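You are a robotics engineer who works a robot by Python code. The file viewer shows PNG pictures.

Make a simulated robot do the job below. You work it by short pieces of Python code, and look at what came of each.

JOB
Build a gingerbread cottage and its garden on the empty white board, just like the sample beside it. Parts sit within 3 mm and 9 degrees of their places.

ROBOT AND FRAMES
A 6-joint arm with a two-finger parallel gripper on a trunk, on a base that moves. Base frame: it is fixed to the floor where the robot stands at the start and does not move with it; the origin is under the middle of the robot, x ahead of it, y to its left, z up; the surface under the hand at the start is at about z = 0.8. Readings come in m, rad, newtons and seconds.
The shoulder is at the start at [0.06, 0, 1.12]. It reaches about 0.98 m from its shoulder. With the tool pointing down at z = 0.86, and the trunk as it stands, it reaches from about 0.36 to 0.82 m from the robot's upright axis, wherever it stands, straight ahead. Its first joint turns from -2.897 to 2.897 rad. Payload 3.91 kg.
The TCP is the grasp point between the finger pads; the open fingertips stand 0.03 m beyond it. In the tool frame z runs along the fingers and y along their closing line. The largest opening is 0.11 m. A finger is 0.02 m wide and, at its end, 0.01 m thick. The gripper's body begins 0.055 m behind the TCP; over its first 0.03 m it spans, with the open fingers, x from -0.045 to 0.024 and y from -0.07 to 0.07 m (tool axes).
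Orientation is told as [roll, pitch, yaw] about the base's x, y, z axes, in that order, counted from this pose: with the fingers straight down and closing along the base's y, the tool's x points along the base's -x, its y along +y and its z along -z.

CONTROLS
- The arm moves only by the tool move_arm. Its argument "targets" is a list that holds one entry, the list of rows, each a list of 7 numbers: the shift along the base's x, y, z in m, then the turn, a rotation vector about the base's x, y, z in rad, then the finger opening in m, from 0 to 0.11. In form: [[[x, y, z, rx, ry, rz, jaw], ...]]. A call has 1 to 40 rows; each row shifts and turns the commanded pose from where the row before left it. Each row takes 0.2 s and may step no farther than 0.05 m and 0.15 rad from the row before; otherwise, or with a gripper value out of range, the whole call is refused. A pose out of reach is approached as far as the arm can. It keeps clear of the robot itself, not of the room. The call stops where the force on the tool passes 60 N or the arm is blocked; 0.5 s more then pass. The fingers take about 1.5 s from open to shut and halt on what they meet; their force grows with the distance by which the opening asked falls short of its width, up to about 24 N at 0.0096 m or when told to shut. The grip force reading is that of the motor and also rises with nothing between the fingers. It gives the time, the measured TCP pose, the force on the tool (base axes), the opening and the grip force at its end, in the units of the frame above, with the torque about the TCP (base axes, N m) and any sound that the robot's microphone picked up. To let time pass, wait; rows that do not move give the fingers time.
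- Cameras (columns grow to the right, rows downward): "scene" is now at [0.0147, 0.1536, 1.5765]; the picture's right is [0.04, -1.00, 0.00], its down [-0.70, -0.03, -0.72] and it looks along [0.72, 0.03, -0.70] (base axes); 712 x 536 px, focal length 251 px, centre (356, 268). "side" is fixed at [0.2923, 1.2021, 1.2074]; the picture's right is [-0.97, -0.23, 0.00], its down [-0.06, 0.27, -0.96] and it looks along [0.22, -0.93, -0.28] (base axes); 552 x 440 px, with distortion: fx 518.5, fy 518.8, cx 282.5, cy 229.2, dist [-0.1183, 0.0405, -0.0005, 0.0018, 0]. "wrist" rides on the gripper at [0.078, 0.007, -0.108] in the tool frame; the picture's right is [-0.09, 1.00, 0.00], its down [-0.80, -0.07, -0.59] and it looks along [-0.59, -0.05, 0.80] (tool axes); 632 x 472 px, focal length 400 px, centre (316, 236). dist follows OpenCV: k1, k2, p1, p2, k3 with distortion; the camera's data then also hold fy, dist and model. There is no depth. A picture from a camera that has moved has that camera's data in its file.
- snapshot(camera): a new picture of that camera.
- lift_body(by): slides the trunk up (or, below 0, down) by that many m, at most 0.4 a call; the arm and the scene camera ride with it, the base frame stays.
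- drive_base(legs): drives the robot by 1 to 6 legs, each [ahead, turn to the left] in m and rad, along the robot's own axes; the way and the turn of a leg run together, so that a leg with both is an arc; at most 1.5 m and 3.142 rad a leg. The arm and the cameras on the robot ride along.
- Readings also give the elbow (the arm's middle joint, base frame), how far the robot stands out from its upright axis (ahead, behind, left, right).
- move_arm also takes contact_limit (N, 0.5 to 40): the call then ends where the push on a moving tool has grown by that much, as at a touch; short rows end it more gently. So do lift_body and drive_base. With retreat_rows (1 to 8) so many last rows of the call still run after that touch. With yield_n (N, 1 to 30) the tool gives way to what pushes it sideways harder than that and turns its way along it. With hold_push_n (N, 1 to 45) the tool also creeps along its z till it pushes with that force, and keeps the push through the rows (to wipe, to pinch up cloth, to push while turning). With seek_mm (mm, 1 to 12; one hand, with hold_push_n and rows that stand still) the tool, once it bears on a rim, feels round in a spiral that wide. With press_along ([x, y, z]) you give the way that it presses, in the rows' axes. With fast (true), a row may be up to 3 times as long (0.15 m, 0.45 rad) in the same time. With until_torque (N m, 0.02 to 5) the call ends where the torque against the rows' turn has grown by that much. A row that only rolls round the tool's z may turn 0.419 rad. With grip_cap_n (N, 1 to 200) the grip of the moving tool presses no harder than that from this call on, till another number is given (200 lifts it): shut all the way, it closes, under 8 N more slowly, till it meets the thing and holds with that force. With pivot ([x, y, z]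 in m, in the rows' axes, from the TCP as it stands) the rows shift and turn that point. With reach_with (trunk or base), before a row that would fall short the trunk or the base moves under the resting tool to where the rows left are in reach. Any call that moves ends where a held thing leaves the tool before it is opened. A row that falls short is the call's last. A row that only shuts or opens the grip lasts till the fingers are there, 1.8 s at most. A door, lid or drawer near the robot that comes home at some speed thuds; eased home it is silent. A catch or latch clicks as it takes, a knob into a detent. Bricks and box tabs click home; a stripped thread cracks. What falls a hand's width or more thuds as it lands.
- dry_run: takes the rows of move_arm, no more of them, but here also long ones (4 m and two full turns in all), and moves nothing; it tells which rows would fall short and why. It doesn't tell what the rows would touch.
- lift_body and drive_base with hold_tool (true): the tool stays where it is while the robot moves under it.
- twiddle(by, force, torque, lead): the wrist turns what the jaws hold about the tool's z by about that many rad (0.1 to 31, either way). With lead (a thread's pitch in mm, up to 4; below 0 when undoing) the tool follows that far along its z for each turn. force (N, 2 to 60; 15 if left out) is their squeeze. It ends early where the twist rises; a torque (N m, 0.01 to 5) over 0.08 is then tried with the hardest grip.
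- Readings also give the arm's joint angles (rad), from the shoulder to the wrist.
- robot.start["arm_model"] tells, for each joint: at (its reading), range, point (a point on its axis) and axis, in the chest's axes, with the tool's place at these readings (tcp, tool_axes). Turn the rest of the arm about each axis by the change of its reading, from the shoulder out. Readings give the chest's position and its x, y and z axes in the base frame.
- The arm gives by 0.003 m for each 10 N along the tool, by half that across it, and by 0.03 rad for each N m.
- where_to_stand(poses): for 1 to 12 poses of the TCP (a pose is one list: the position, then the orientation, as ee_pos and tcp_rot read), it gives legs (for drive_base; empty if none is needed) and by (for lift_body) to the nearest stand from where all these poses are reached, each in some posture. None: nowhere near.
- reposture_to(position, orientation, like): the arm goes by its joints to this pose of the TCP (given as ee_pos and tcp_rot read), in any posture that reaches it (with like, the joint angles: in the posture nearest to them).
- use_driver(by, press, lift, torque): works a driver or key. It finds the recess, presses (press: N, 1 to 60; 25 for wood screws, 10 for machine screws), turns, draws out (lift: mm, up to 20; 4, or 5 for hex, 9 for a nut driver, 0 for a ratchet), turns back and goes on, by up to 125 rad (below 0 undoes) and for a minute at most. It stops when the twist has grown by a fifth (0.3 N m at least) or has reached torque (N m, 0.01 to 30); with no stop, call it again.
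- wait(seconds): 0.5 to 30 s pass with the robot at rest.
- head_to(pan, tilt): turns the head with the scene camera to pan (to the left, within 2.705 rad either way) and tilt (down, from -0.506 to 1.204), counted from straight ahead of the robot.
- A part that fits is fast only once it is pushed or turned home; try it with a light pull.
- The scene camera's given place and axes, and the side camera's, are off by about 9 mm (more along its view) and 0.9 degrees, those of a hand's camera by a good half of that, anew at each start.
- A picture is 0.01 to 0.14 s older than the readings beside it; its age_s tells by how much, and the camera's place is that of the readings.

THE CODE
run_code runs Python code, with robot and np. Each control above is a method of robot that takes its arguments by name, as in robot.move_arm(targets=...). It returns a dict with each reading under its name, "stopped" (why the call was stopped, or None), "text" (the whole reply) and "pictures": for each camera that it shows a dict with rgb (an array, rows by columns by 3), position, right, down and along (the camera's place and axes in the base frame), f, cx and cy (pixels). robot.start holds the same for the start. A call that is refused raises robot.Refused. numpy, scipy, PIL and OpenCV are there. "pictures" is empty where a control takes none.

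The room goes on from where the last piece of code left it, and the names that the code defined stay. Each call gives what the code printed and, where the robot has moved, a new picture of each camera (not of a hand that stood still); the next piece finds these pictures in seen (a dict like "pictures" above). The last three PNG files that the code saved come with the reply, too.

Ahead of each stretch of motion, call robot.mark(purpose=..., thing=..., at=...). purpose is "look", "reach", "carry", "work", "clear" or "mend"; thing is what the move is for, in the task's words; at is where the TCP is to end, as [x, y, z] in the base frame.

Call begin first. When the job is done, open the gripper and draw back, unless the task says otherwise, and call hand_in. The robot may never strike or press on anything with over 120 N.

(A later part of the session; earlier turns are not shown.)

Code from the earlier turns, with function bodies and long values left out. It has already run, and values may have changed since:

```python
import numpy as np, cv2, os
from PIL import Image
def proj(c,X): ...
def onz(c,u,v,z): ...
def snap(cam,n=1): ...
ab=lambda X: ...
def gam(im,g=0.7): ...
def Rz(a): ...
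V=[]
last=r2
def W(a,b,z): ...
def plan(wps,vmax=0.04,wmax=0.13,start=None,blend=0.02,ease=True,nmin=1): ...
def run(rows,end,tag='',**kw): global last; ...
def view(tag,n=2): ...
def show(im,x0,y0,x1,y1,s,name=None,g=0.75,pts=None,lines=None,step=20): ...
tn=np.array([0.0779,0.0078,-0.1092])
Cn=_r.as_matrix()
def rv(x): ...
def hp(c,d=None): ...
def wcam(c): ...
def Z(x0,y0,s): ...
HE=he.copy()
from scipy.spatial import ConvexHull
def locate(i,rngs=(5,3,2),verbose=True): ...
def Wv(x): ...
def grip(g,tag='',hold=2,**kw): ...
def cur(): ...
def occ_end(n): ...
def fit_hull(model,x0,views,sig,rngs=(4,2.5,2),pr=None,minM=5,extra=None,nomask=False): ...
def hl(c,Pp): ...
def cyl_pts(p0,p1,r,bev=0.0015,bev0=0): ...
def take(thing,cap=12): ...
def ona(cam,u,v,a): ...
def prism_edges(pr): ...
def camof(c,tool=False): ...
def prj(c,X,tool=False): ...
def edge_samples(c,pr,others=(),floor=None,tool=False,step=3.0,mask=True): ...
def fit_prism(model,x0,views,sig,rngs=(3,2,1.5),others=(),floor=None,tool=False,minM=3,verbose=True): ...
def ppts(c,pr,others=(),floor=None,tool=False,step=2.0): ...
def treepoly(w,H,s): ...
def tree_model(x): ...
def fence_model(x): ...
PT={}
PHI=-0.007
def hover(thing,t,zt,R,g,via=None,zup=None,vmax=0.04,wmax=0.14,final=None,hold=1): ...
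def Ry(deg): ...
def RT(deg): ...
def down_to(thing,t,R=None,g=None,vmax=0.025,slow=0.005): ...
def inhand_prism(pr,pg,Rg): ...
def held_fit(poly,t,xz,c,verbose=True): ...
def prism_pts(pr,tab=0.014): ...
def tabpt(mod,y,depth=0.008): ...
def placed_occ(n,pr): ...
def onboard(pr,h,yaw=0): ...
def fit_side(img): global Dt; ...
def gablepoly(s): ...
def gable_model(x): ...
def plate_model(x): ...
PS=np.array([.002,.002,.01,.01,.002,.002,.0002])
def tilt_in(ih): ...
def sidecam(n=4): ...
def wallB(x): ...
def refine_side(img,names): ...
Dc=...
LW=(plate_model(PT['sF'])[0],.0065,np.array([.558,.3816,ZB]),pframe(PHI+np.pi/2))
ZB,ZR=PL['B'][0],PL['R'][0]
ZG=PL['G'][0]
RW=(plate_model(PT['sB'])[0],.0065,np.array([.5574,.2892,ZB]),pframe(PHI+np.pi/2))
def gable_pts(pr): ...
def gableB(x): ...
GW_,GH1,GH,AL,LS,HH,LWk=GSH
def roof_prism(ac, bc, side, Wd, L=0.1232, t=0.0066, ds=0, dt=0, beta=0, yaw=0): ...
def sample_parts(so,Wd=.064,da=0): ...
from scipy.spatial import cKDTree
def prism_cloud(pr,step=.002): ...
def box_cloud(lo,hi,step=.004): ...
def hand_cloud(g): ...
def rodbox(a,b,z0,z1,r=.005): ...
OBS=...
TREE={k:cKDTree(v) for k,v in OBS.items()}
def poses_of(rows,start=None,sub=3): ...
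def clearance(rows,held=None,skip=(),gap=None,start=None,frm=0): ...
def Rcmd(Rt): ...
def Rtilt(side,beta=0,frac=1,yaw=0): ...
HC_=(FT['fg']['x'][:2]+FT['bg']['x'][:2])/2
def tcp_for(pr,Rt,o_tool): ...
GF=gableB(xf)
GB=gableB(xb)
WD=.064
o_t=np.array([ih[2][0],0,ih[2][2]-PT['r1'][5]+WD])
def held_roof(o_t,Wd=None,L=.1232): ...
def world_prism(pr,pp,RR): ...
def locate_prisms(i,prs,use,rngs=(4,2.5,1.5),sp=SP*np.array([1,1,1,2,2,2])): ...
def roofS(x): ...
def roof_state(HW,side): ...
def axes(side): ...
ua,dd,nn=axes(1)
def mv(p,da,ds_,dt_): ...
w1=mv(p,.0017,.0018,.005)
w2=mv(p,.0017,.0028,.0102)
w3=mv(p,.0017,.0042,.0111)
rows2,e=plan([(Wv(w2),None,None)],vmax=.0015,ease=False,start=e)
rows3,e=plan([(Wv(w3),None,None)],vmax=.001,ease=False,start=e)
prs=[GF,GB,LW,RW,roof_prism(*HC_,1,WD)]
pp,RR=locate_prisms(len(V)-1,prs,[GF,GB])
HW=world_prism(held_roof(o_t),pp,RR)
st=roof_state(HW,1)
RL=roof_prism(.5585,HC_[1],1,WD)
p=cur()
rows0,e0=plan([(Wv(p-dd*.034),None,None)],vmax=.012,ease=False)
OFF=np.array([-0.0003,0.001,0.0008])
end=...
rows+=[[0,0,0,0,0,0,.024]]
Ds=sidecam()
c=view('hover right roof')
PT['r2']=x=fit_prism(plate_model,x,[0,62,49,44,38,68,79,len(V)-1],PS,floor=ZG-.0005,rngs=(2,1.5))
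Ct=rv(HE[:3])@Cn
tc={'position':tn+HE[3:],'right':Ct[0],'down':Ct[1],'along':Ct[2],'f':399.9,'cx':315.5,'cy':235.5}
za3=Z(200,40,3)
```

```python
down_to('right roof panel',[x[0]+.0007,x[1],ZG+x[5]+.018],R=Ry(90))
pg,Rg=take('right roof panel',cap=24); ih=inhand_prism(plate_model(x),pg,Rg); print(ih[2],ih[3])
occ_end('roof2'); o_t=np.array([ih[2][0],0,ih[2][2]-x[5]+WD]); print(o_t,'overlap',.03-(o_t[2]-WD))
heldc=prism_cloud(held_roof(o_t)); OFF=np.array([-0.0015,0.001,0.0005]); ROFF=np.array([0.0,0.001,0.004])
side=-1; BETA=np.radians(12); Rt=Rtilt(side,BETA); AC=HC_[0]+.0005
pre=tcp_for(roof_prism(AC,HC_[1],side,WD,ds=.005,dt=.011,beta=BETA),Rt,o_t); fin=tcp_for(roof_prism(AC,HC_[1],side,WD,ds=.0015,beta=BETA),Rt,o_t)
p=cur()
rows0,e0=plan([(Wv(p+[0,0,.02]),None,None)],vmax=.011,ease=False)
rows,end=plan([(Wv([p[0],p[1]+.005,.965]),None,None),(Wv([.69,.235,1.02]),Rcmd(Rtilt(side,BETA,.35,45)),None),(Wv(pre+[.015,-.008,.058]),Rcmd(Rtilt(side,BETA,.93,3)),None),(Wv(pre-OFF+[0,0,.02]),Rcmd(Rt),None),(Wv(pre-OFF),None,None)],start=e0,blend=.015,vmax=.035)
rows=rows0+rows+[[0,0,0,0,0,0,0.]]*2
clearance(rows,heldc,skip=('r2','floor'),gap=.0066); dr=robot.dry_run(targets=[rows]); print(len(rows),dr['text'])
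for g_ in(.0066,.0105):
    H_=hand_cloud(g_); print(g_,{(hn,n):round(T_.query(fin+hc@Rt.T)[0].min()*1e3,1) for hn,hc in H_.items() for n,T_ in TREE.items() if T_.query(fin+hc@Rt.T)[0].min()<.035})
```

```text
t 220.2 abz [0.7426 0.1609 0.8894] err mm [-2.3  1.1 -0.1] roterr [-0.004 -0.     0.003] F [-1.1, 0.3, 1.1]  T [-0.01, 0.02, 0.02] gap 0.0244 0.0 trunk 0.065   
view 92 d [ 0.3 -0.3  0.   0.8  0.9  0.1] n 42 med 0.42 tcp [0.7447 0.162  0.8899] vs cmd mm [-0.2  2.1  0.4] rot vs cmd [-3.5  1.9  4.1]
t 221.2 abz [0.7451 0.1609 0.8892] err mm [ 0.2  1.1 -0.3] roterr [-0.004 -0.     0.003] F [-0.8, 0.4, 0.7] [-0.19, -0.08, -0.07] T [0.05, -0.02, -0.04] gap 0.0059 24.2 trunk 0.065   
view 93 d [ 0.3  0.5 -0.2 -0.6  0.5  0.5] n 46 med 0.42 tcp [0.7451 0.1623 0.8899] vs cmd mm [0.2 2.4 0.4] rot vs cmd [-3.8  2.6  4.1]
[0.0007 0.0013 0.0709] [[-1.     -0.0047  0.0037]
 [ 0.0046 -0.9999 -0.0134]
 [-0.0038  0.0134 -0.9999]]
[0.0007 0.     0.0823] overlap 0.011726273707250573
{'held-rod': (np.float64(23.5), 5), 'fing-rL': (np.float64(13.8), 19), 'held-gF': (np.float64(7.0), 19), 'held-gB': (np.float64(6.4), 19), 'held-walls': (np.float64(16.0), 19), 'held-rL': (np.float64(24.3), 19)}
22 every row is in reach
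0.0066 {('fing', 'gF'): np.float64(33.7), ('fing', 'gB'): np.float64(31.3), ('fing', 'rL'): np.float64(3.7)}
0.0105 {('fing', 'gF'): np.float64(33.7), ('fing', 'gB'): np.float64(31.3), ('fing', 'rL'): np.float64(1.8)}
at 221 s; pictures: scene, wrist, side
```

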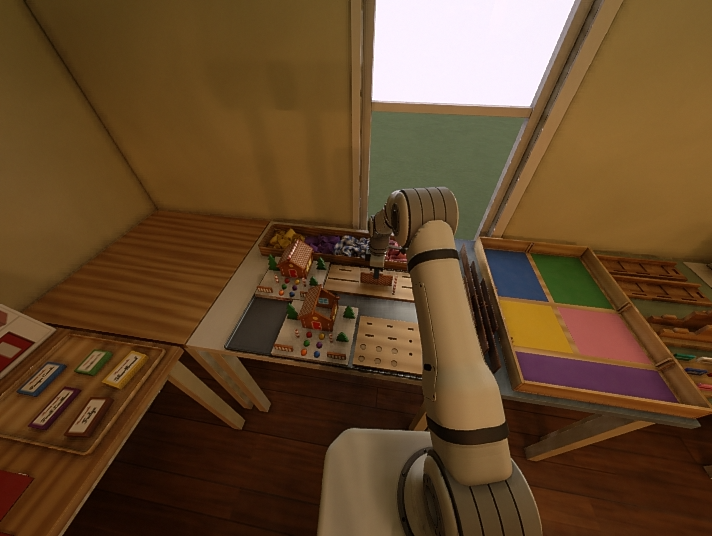

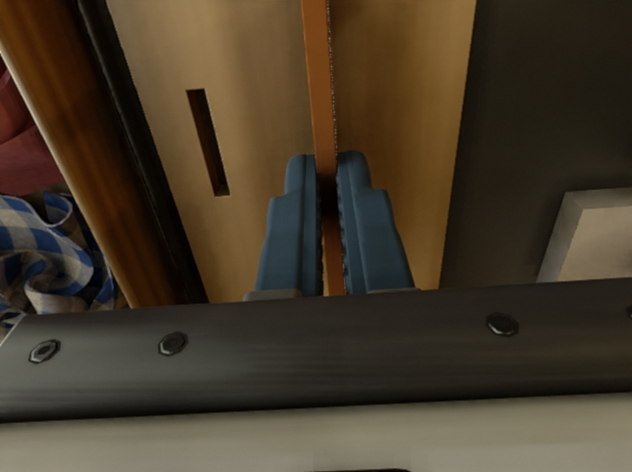

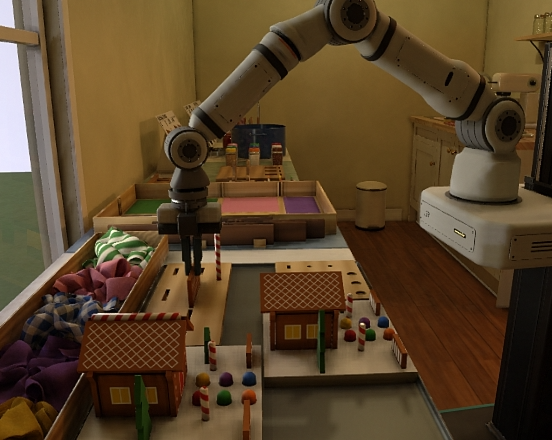

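```python
robot.mark(purpose='carry',thing='right roof panel',at=list(Wv(fin)))
r=run(rows,end,'carry right roof'); print(r['joint angles'])
c=view('over right roof'); c['held']=prism_edges(held_roof(o_t)).reshape(-1,3); hp(c)
prs=[GF,GB,LW,RW,RL,roof_prism(AC,HC_[1],side,WD,ds=.005,dt=.011,beta=BETA)]
pp,RR=locate_prisms(len(V)-1,prs,[GF,GB,RL]); HW=world_prism(held_roof(o_t),pp,RR); print(roof_state(HW,-1)); prs[-1]=HW
show(c['rgb'],150,0,632,310,2.7,'a.png',g=.6,pts=np.vstack([ppts(c,p_,prs,floor=ZB,step=5) for p_ in (GF,GB,RL)]));
Ds=sidecam(); show(Ds['rgb'],245,215,365,335,8,'b.png',pts=ppts(Ds,HW,prs,step=3));
```

```text
t 225.7 abz [0.5575 0.3314 0.9598] err mm [-2.5  0.7  0.5] roterr [-0.001  0.002  0.006] F [0.7, 0.1, -0.9] [-0.1, 0.51, -1.08] T [0.02, 0.02, 0.0] gap 0.0059 24.1 trunk 0.065   
[-0.719, 0.92, 0.0, 1.375, -0.456, 1.428, 1.037]
view 94 d [-0.5 -0.6  0.5  0.2  0.6 -1.5] sd [0.5 0.6 0.5 0.1 0.1 0.1] n 212 med 0.28 tcp [0.5585 0.3322 0.9592] vs cmd [-1.6  1.4 -0.1]
[[-45.4   4.9  10.3]
 [-45.5  67.5  23.7]
 [ 46.6   5.1  10.2]
 [ 46.5  67.7  23.5]]
at 226 s; pictures: scene, wrist, side, a.png, b.png
```

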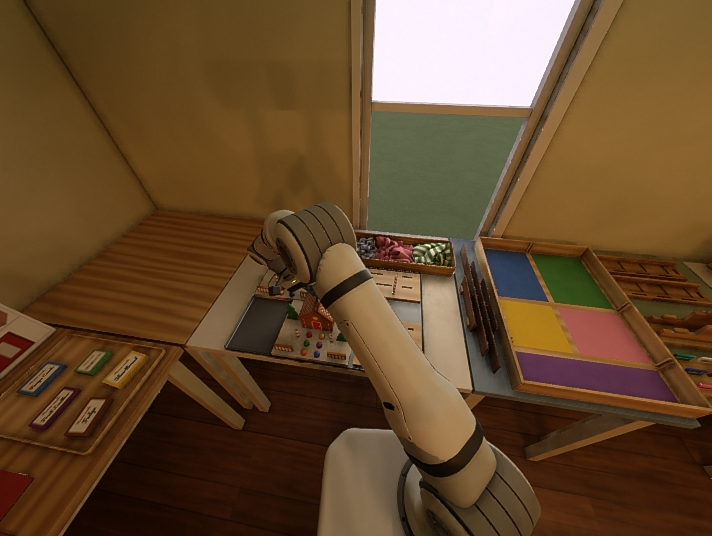

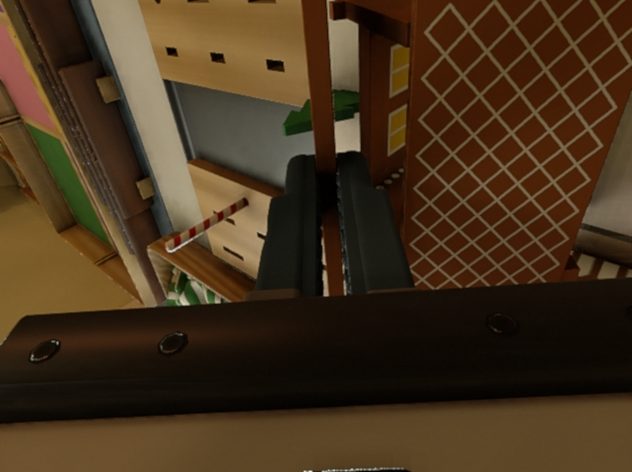

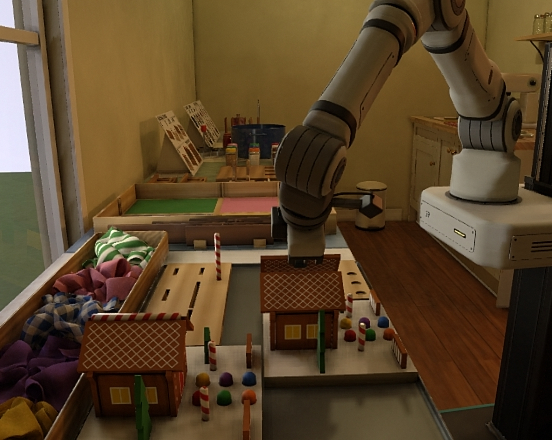

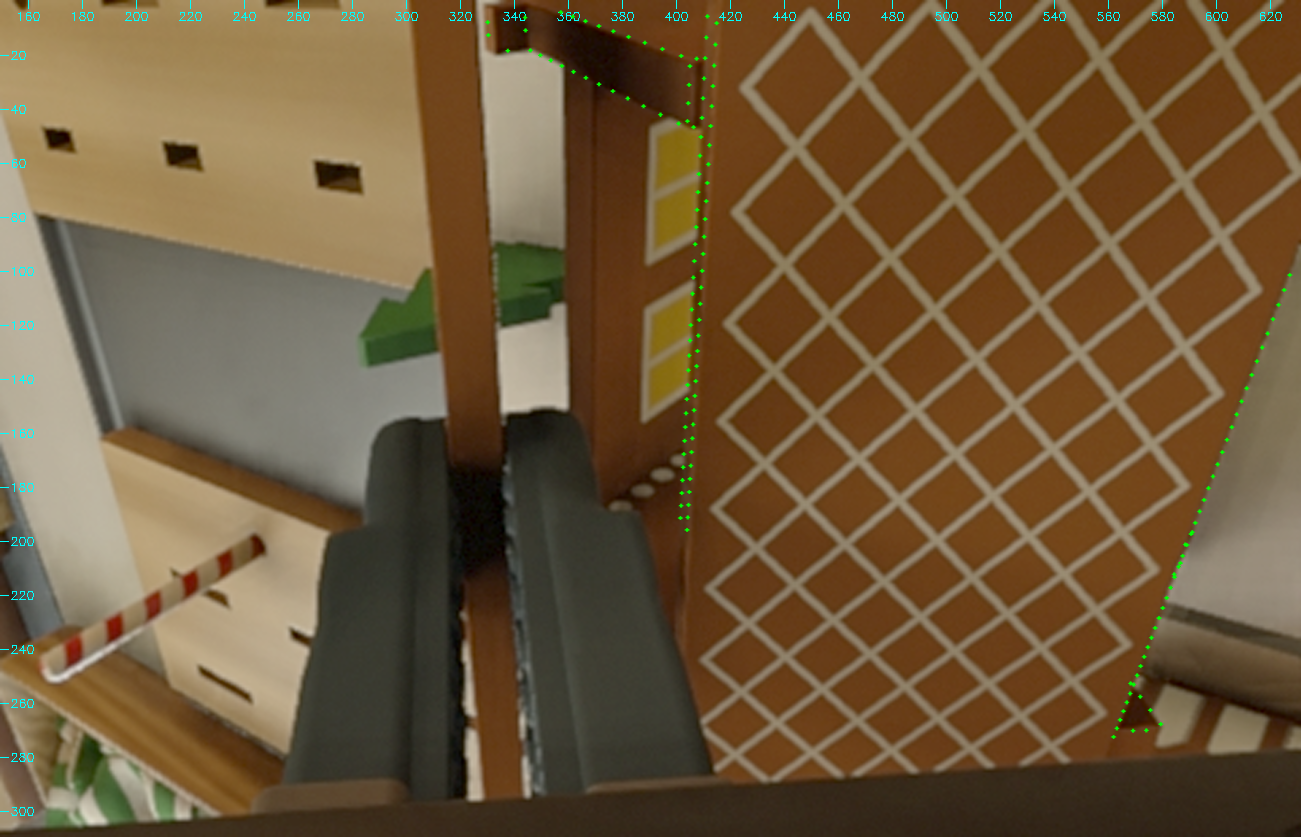

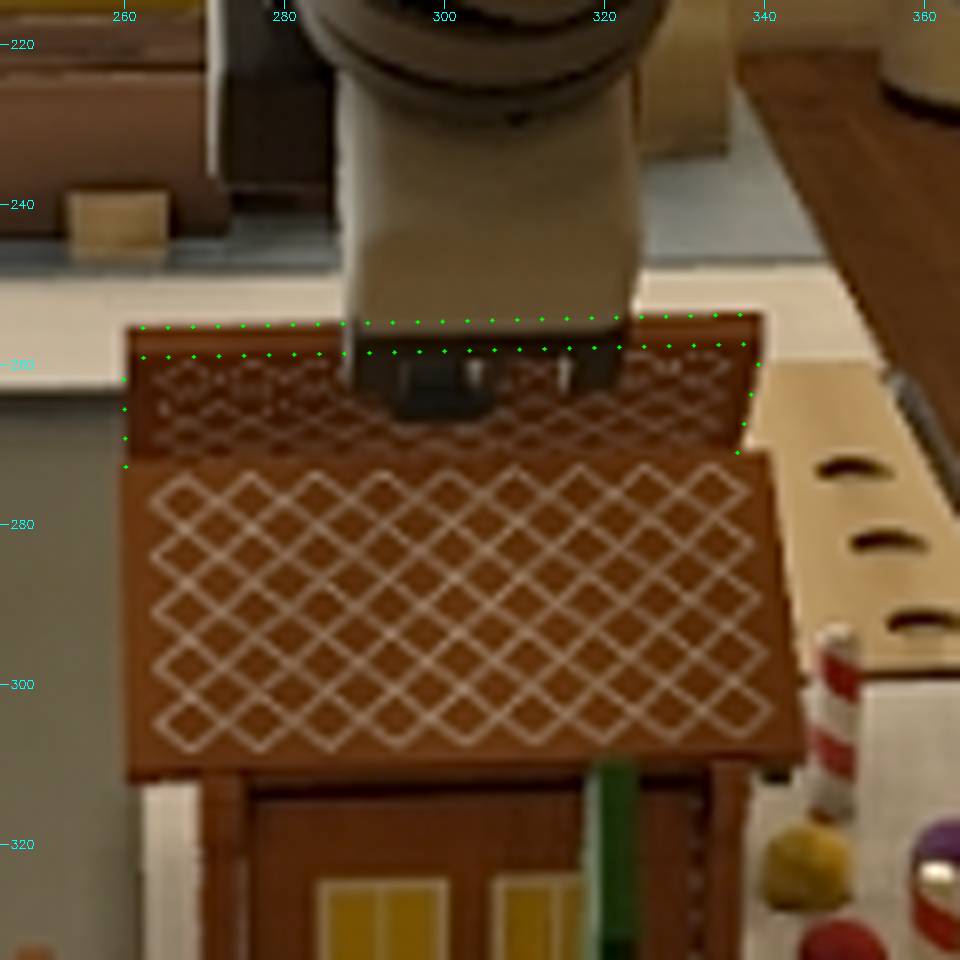

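```python
ua,dd,nn=axes(-1); p=cur()
w1=mv(p,-.0002,.0012,.0045); w2=mv(p,-.0002,.0022,.0092); w3=mv(p,-.0002,.0034,.0104)
rows,e=plan([(Wv(w1),None,None)],vmax=.003,ease=False); rows2,e=plan([(Wv(w2),None,None)],vmax=.0015,ease=False,start=e); rows3,e=plan([(Wv(w3),None,None)],vmax=.001,ease=False,start=e)
r=run(rows+rows2+rows3+[[0,0,0,0,0,0,0.]]*2,e,'set right roof',contact_limit=4)
c=view('set right roof'); c['held']=prism_edges(held_roof(o_t)).reshape(-1,3); hp(c)
prs=[GF,GB,LW,RW,RL,roof_prism(AC,HC_[1],side,WD,ds=.0015,beta=BETA)]
pp,RR=locate_prisms(len(V)-1,prs,[GF,GB,RL]); HW=world_prism(held_roof(o_t),pp,RR); print(roof_state(HW,-1)); prs[-1]=HW
for g_ in(.0066,.0105): print(g_,TREE['rL'].query(pp+hand_cloud(g_)['fing']@RR.T)[0].min())
show(c['rgb'],270,0,440,230,5,'a.png',g=.55,pts=np.vstack([ppts(c,p_,prs,floor=ZB,step=5) for p_ in (GF,GB,RL)]));
Ds=sidecam(); show(Ds['rgb'],245,215,365,335,8,'b.png',pts=ppts(Ds,HW,prs,step=3));
```

```text
t 227.9 abz [0.5582 0.3356 0.9506] err mm [-1.6  1.2  1.6] roterr [-0.001  0.002  0.006] F [0.3, 0.0, 0.6] [0.02, -0.37, -0.02] T [-0.07, -0.02, 0.0] gap 0.0059 24.7 trunk 0.065   
view 95 d [-1.5 -1.   1.5  0.4  0.3 -1.8] sd [0.5 0.6 0.5 0.1 0.1 0.1] n 189 med 0.41 tcp [0.5596 0.3356 0.949 ] vs cmd [-0.3  1.3  0. ]
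[[-44.4   1.4   0.2]
 [-44.5  64.   13.5]
 [ 47.6   1.7   0. ]
 [ 47.5  64.3  13.3]]
0.0066 0.0037877375082932974
0.0105 0.0018540259890808836
at 228 s; pictures: scene, wrist, side, a.png, b.png
```

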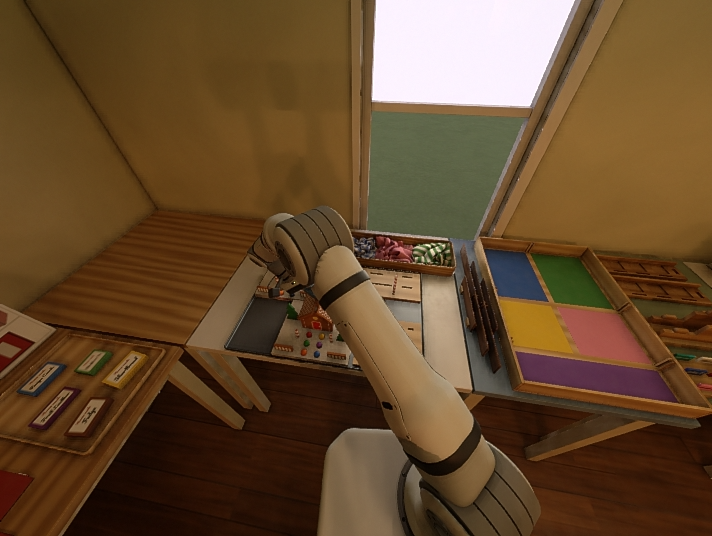

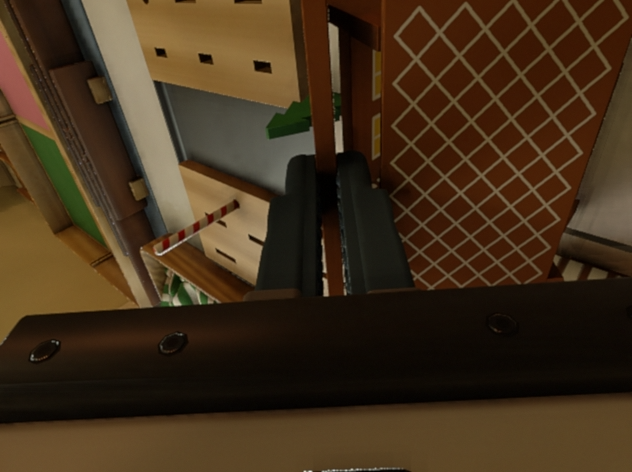

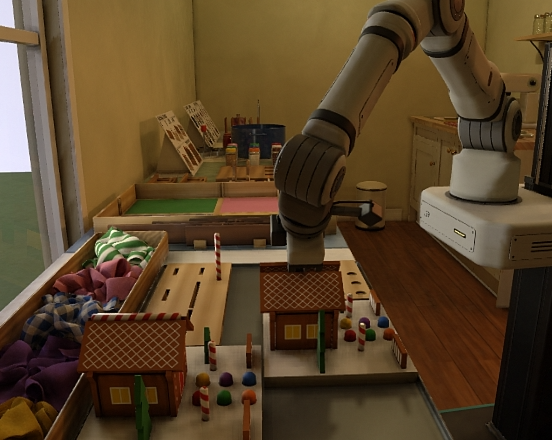

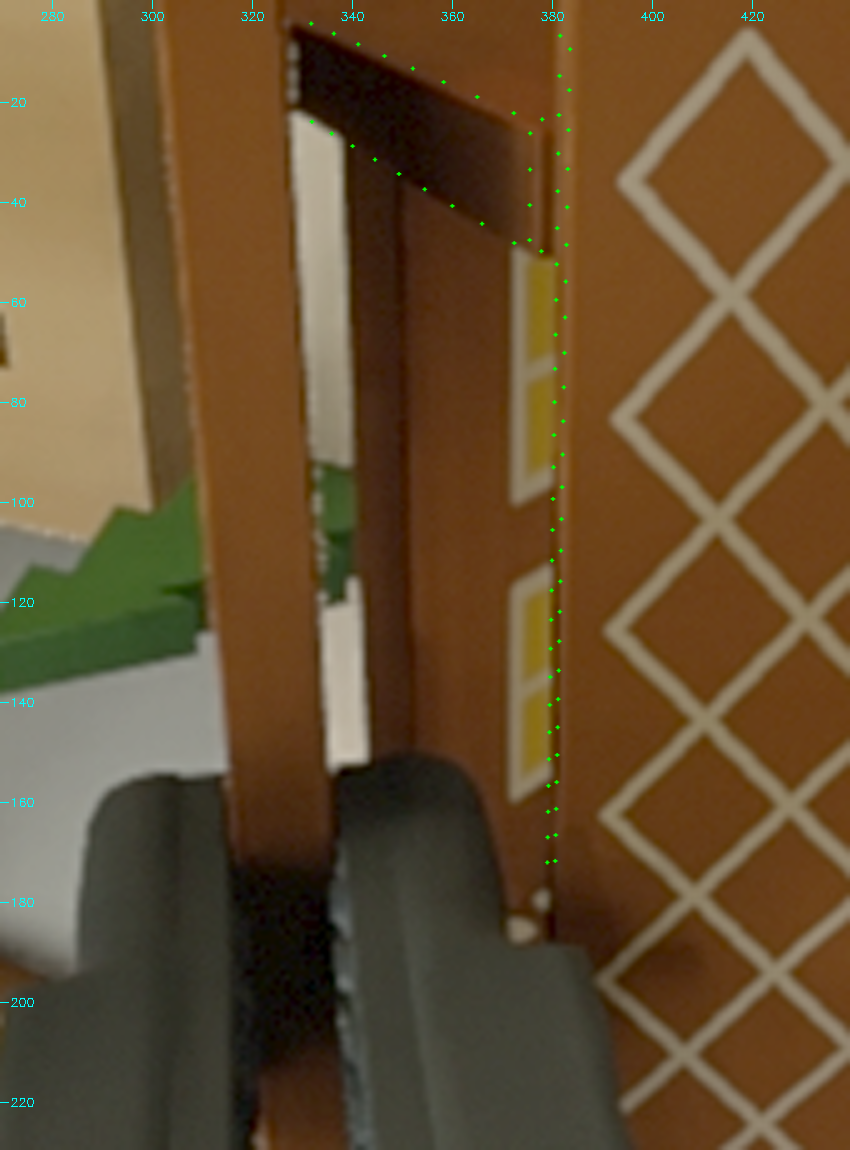

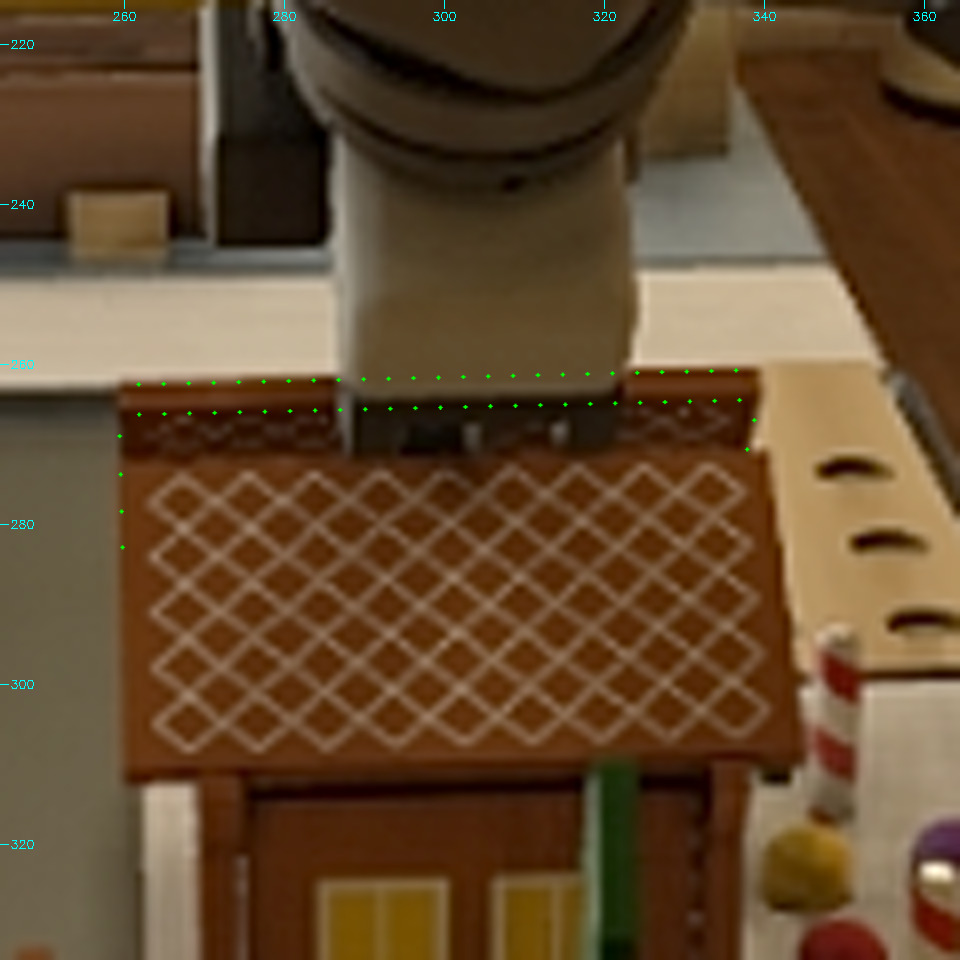

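```python
xr=fit_prism(roofS,[.5585,WD,0,0,.1235,0],[Ds],[.002,.002,.002,1e-5,.001,.01],others=[GF,GB],rngs=(2,1.5))
zt_=RR[:,2]; p=cur(); robot.mark(purpose='clear',thing='right roof panel',at=list(Wv(p-zt_*.03)))
rows,e=plan([(Wv(p-ua*.001),None,0.)],ease=False); rows+=[[0,0,0,0,0,0,.0103]]
e['g']=.0103
rows2,e=plan([(Wv(p-ua*.001-zt_*.005),None,None)],vmax=.0025,ease=False,start=e)
r=run(rows+rows2,e,'loosen right roof')
c=view('loosened'); c['held']=prism_edges(held_roof(o_t)).reshape(-1,3)
A=show(V[-2]['rgb'],270,0,420,230,4,g=.55);B=show(c['rgb'],270,0,420,230,4,g=.55);Image.fromarray(np.hstack([A,B])).save('a.png')
Ds=sidecam(); show(Ds['rgb'],245,215,365,335,8,'b.png',pts=ppts(Ds,HW,prs,step=3));
```

```text
x [0.559  0.0619 0.0007 0.     0.1236 0.0016] 
 sd [0.0002 0.0003 0.0001 0.     0.0002 0.0048] n 85 med 0.22
t 229.4 abz [0.558  0.3391 0.9545] err mm [-0.9  1.5  1.8] roterr [-0.001  0.002  0.006] F [-0.2, -0.5, -0.7]  T [0.01, 0.01, 0.03] gap 0.01 0.3 trunk 0.065
at 229 s; pictures: scene, wrist, side, a.png, b.png
```

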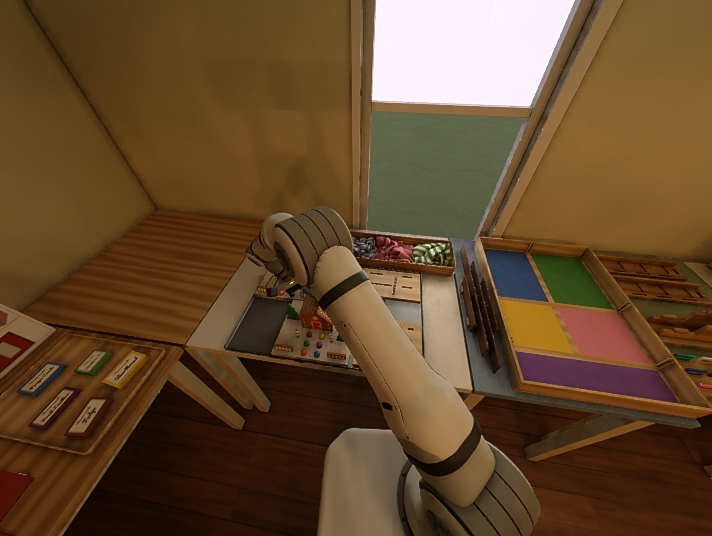

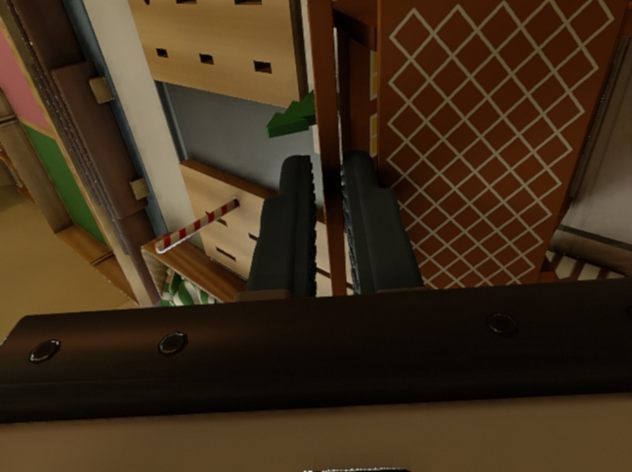

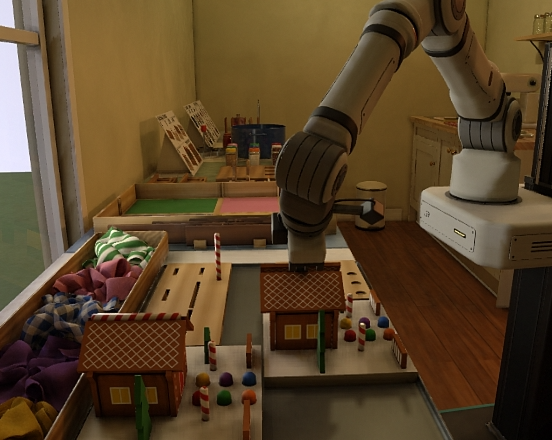

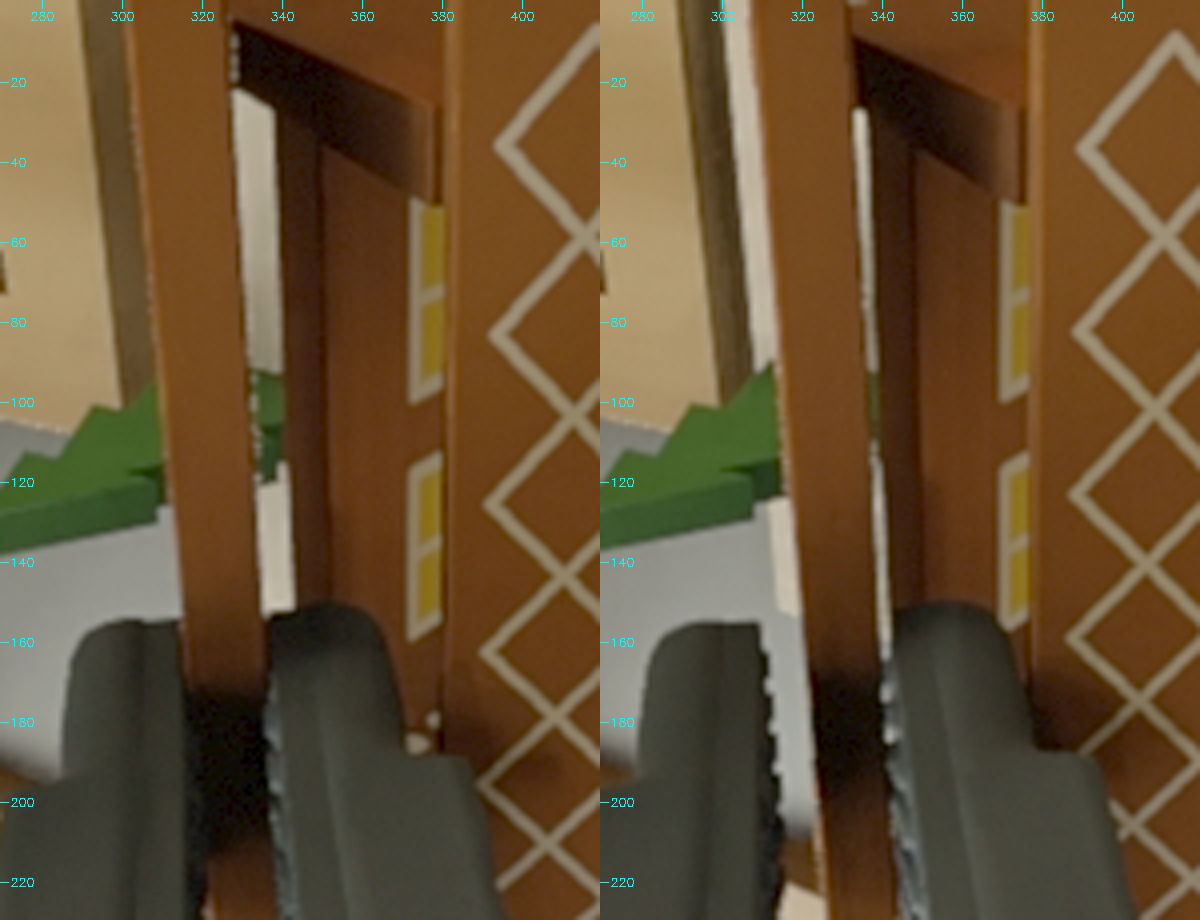

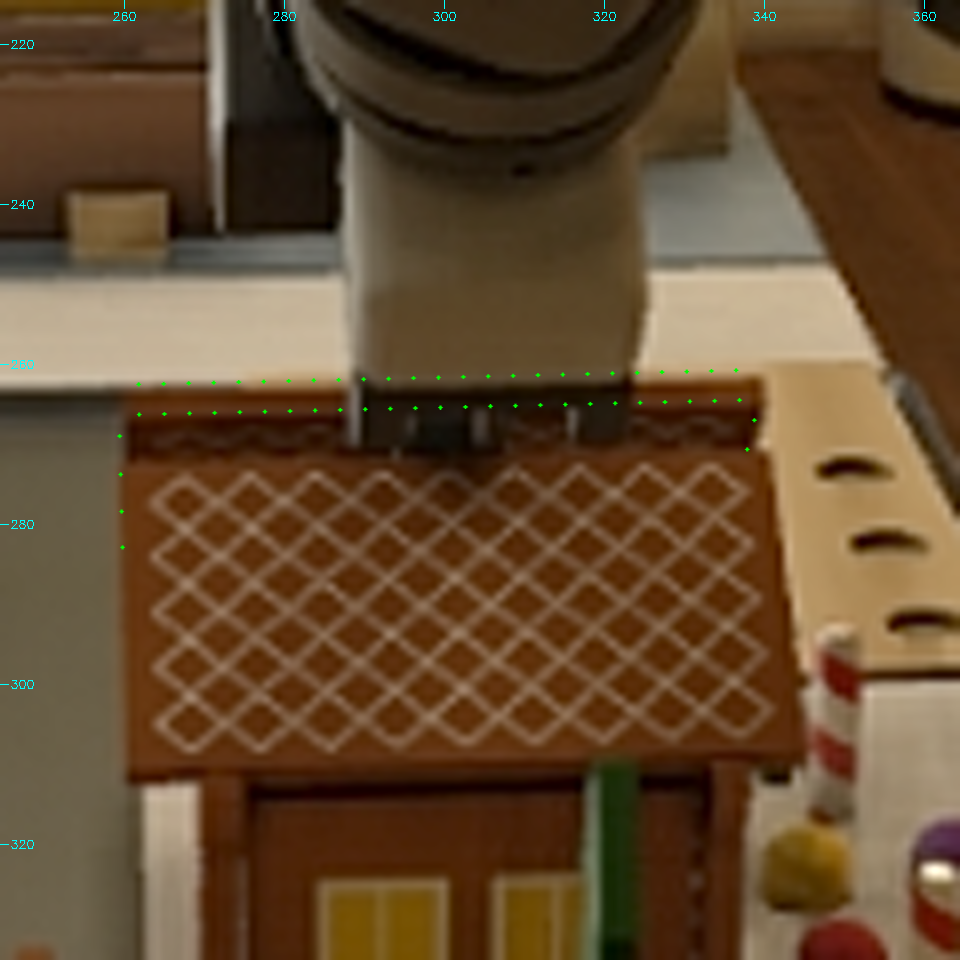

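```python
p=cur()
rows,e=plan([(Wv(p-zt_*.011),None,None)],vmax=.0037,ease=False); rows2,e=plan([(Wv(p-zt_*.03),None,None)],vmax=.01,ease=False,start=e)
r=run(rows+rows2,e,'slide out right'); print(r['text'][-300:])
c=view('right roof down'); hp(c)
RRf=roof_prism(AC,HC_[1],-1,WD); prs=[GF,GB,LW,RW,RL,RRf]
show(c['rgb'],150,0,632,310,2.7,'a.png',g=.6);
Ds=sidecam(); show(Ds['rgb'],245,235,365,355,8,'b.png');
```

```text
t 231.0 abz [0.5577 0.359  0.9765] err mm [-1.2  1.8  1. ] roterr [-0.001  0.002  0.006] F [1.0, 0.0, 0.7]  T [0.0, 0.02, 0.0] gap 0.0099 0.1 trunk 0.065   
.92, -4.014]
trunk travel left (down, up): [-0.545, 0.065]
robot x, y, heading: [0.067, -0.0002, 0.396]
stands out: [0.604, 0.26, 0.518, 0.263]
chest position: [0.0667, 0.0039, 1.12]
chest axes: [[0.9215, 0.3885, -0.0002], [-0.3885, 0.9215, 0.0], [0.0002, 0.0001, 1.0]]
head pan, tilt: [0.038, 0.771]
at 231 s; pictures: scene, wrist, side, a.png, b.png
```

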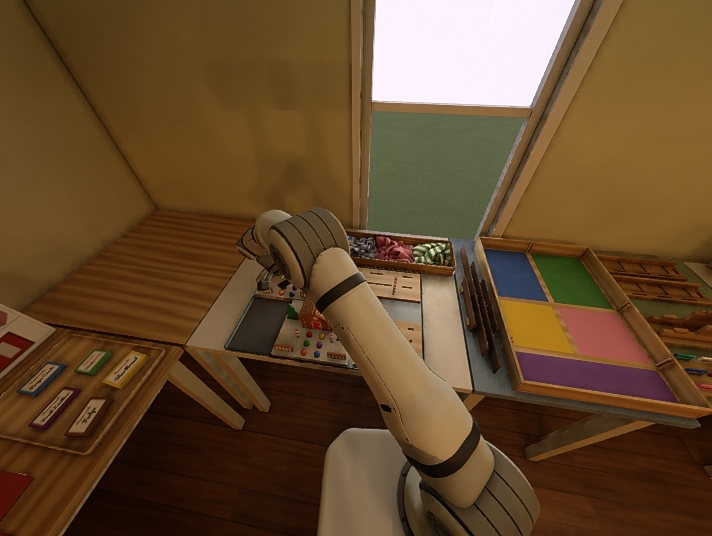

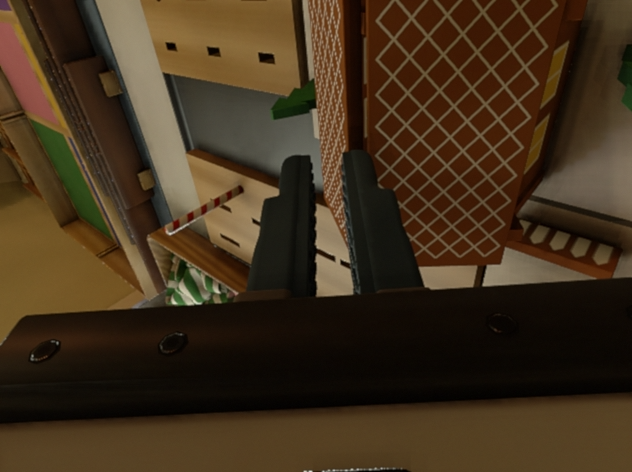

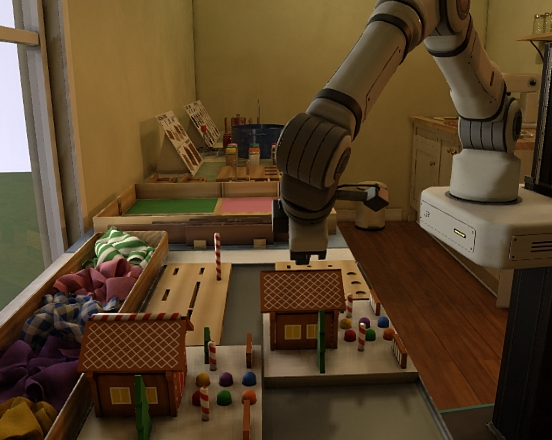

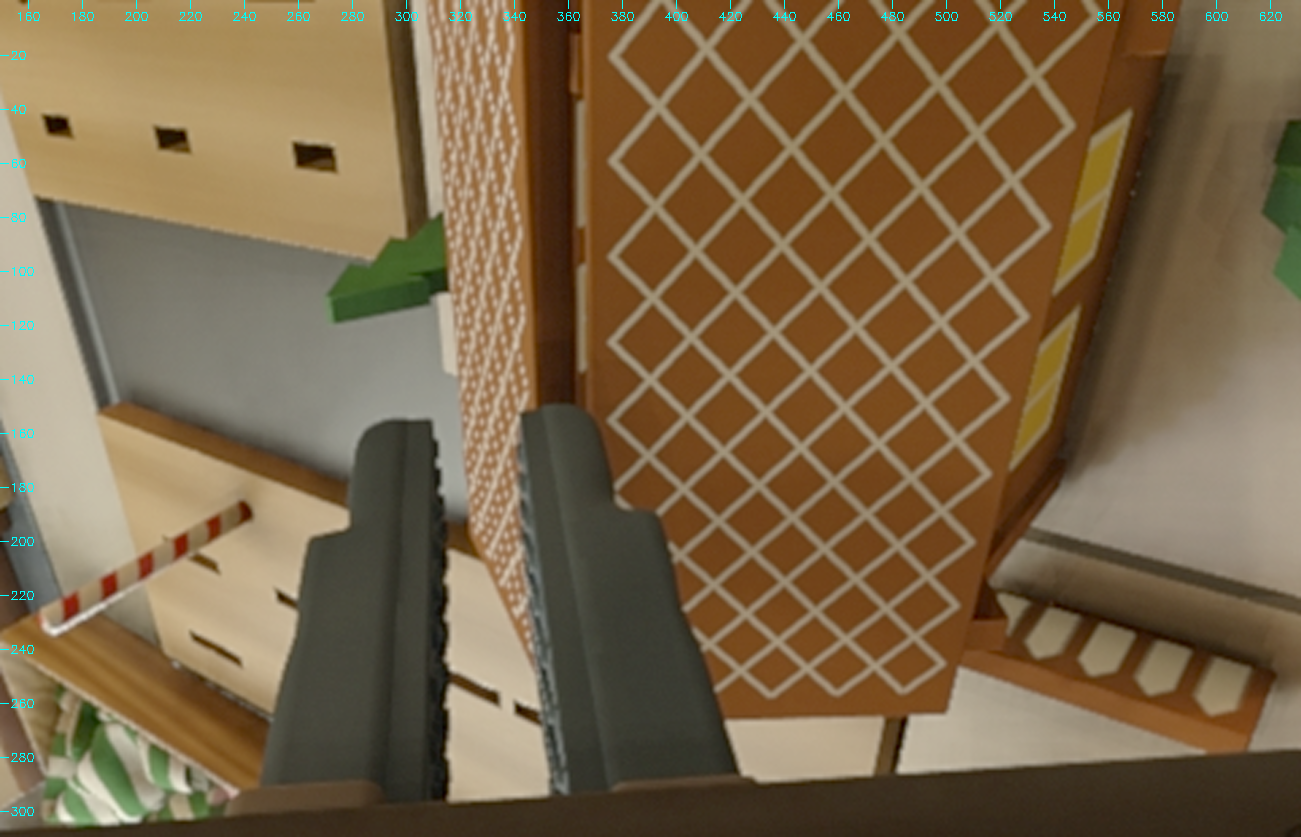

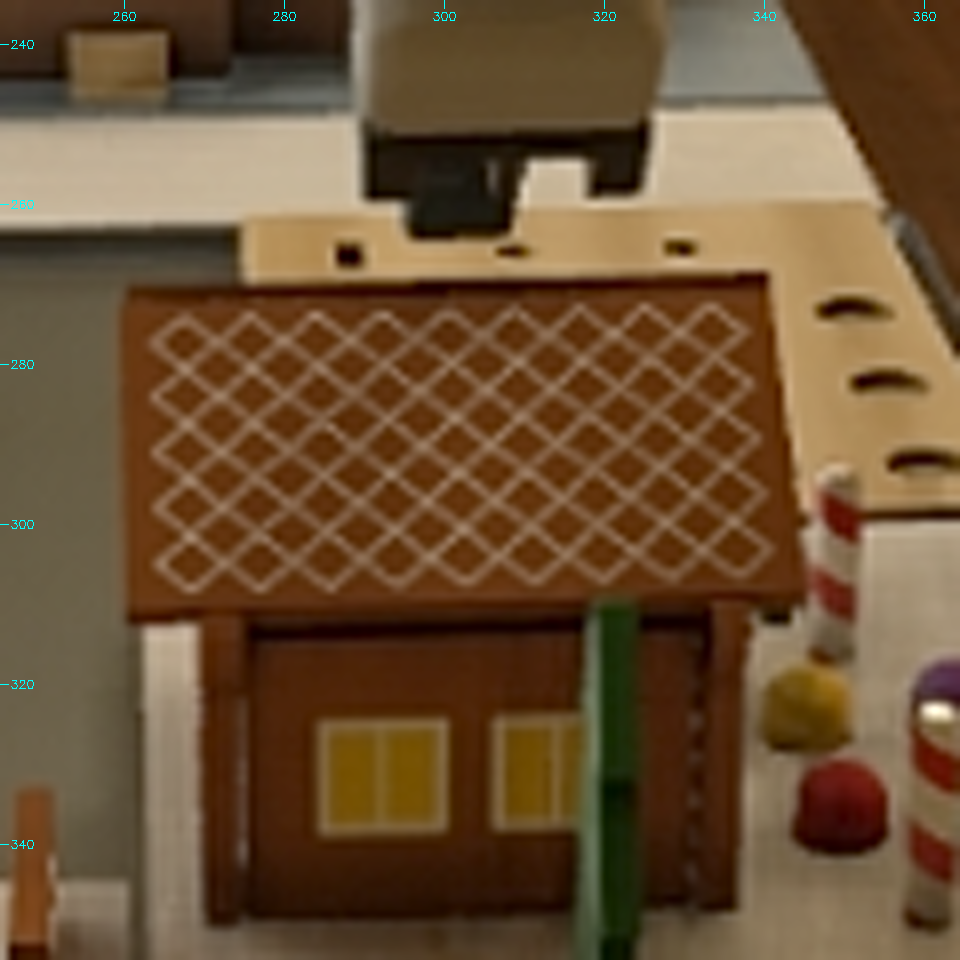

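```python
OBS['rR']=prism_cloud(RRf,.0015); TREE['rR']=cKDTree(OBS['rR']); TREE.pop('r2'); placed_occ('rRB',RRf)
def rod_model(x): return cyl_pts([x[0],x[1],ZG-0.0015],[x[0]+x[2],x[1]+x[3],ZG+x[4]],x[5])
cw=wcam(V[62]); print(onz(cw,*Z(0,0,4)(1060,337),ZG), onz(wcam(V[70]),521.5,220,ZG))
xr_,sd,e=fit_hull(rod_model,[.7048,.0898,0,0,.098,.0046],[0,49,62,69,70],np.array([.002,.002,.003,.003,.003,.0002]),rngs=(4,3,2,1.5),minM=12); print(xr_,sd,e)
Dq=dict(Dc,rgb=snap('side',6)['rgb']); pS=proj(Dq,rod_model(xr_)); vS=pS[ConvexHull(pS).vertices]
A=show(V[62]['rgb'],220,65,290,165,7,lines=[hl(V[62],rod_model(xr_))]); B=show(Dq['rgb'],195,225,240,289,11,lines=[np.vstack([vS,vS[:1]])])[:700]; C=show(V[69]['rgb'],470,160,600,300,5,lines=[hl(V[69],rod_model(xr_))])
Image.fromarray(np.hstack([A,B,C])).save('a.png')
def q5(p,R):
    w=p-R[:,2]*.205; base=ab(np.array([.0665,.0038,1.12])); v=w-base; rr=np.hypot(*v[:2]); hdir=v[:2]/rr; rr-=.06; D_=np.hypot(rr,v[2])
    el=np.arctan2(v[2],rr)-np.arccos(np.clip((D_**2+.3719**2-.4018**2)/(2*D_*.3719),-1,1))-np.radians(5.8)
    f=np.r_[hdir*np.cos(el),np.sin(el)]; return np.arccos(f@R[:,2])
print('check',q5(hp(V[-1])[0],hp(V[-1])[1]),last['joint angles'])
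```

```text
[0.704  0.0893 0.819 ] [0.7035 0.0902 0.819 ]
[ 0.7037  0.0909  0.0005 -0.0004  0.0974  0.0051] [0.0001 0.0001 0.0001 0.0001 0.0002 0.    ] 0.3475928108777566
check 1.455024212876772 [-0.747, 0.941, 0.0, 1.278, -0.438, 1.508, 1.023]
at 231 s; pictures: a.png
```

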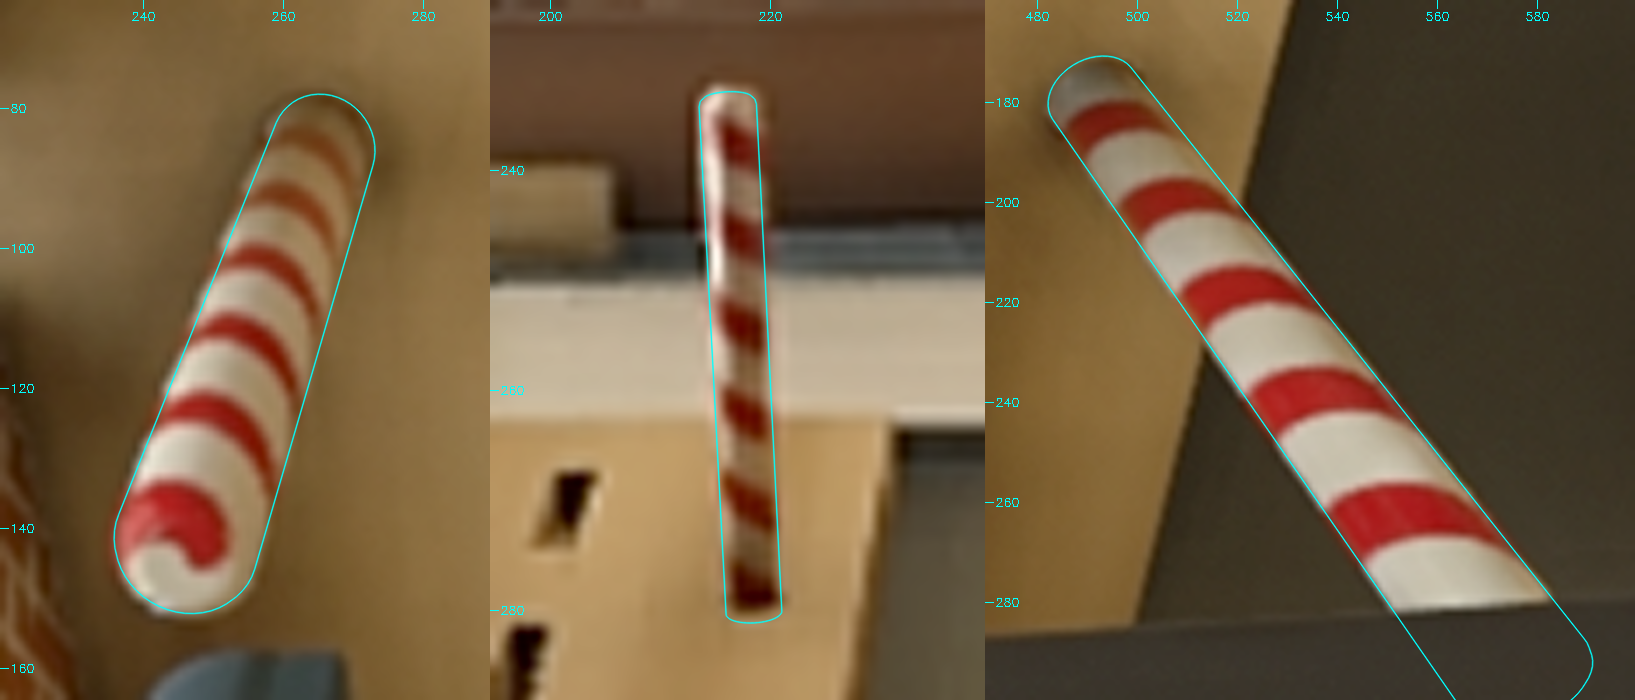

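```python
print(list(OBS.keys()))
for k,v in OBS.items(): print(k, v.min(0).round(4), v.max(0).round(4))
sc=robot.snapshot(camera='scene')['pictures']['scene']; sd_=sidecam()
Image.fromarray(cv2.resize(sc['rgb'],None,fx=2,fy=2,interpolation=cv2.INTER_CUBIC)).save('a.png')
Image.fromarray(cv2.resize(gam(sd_['rgb'],.75),None,fx=2.5,fy=2.5,interpolation=cv2.INTER_CUBIC)).save('b.png')
Image.fromarray(cv2.resize(gam(V[-1]['rgb'],.75),None,fx=2,fy=2,interpolation=cv2.INTER_CUBIC)).save('c.png')
```

```text
['gF', 'gB', 'walls', 'trees', 'canes', 'sample', 'r1', 'r2', 'rod', 'box', 'floor', 'fences', 'rL', 'rR']
gF [0.5075 0.2743 0.8216] [0.5153 0.3968 0.9234]
gB [0.5994 0.2737 0.8216] [0.6072 0.3963 0.9237]
walls [0.5161 0.2857 0.8215] [0.5995 0.3851 0.8801]
trees [0.4783 0.2169 0.8216] [0.7916 0.6054 0.9086]
canes [0.4669 0.2748 0.8216] [0.6942 0.5486 0.8656]
sample [0.7119 0.4255 0.8216] [0.8359 0.5487 0.935 ]
r1 [0.7409 0.2313 0.8189] [0.7491 0.3548 0.8715]
r2 [0.7403 0.0998 0.8189] [0.7487 0.2231 0.8711]
rod [0.6985 0.085  0.819 ] [0.7085 0.095  0.918 ]
box [ 0.835 -0.15   0.8  ] [1.  0.7 0.9]
floor [ 0.39 -0.16  0.8 ] [0.84  0.7   0.822]
fences [0.4183 0.2234 0.8216] [0.6429 0.6006 0.8464]
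rL [0.4969 0.3359 0.8834] [0.6205 0.3917 0.9275]
rR [0.4959 0.2789 0.8834] [0.6195 0.3347 0.9275]
at 231 s; pictures: a.png, b.png, c.png
```

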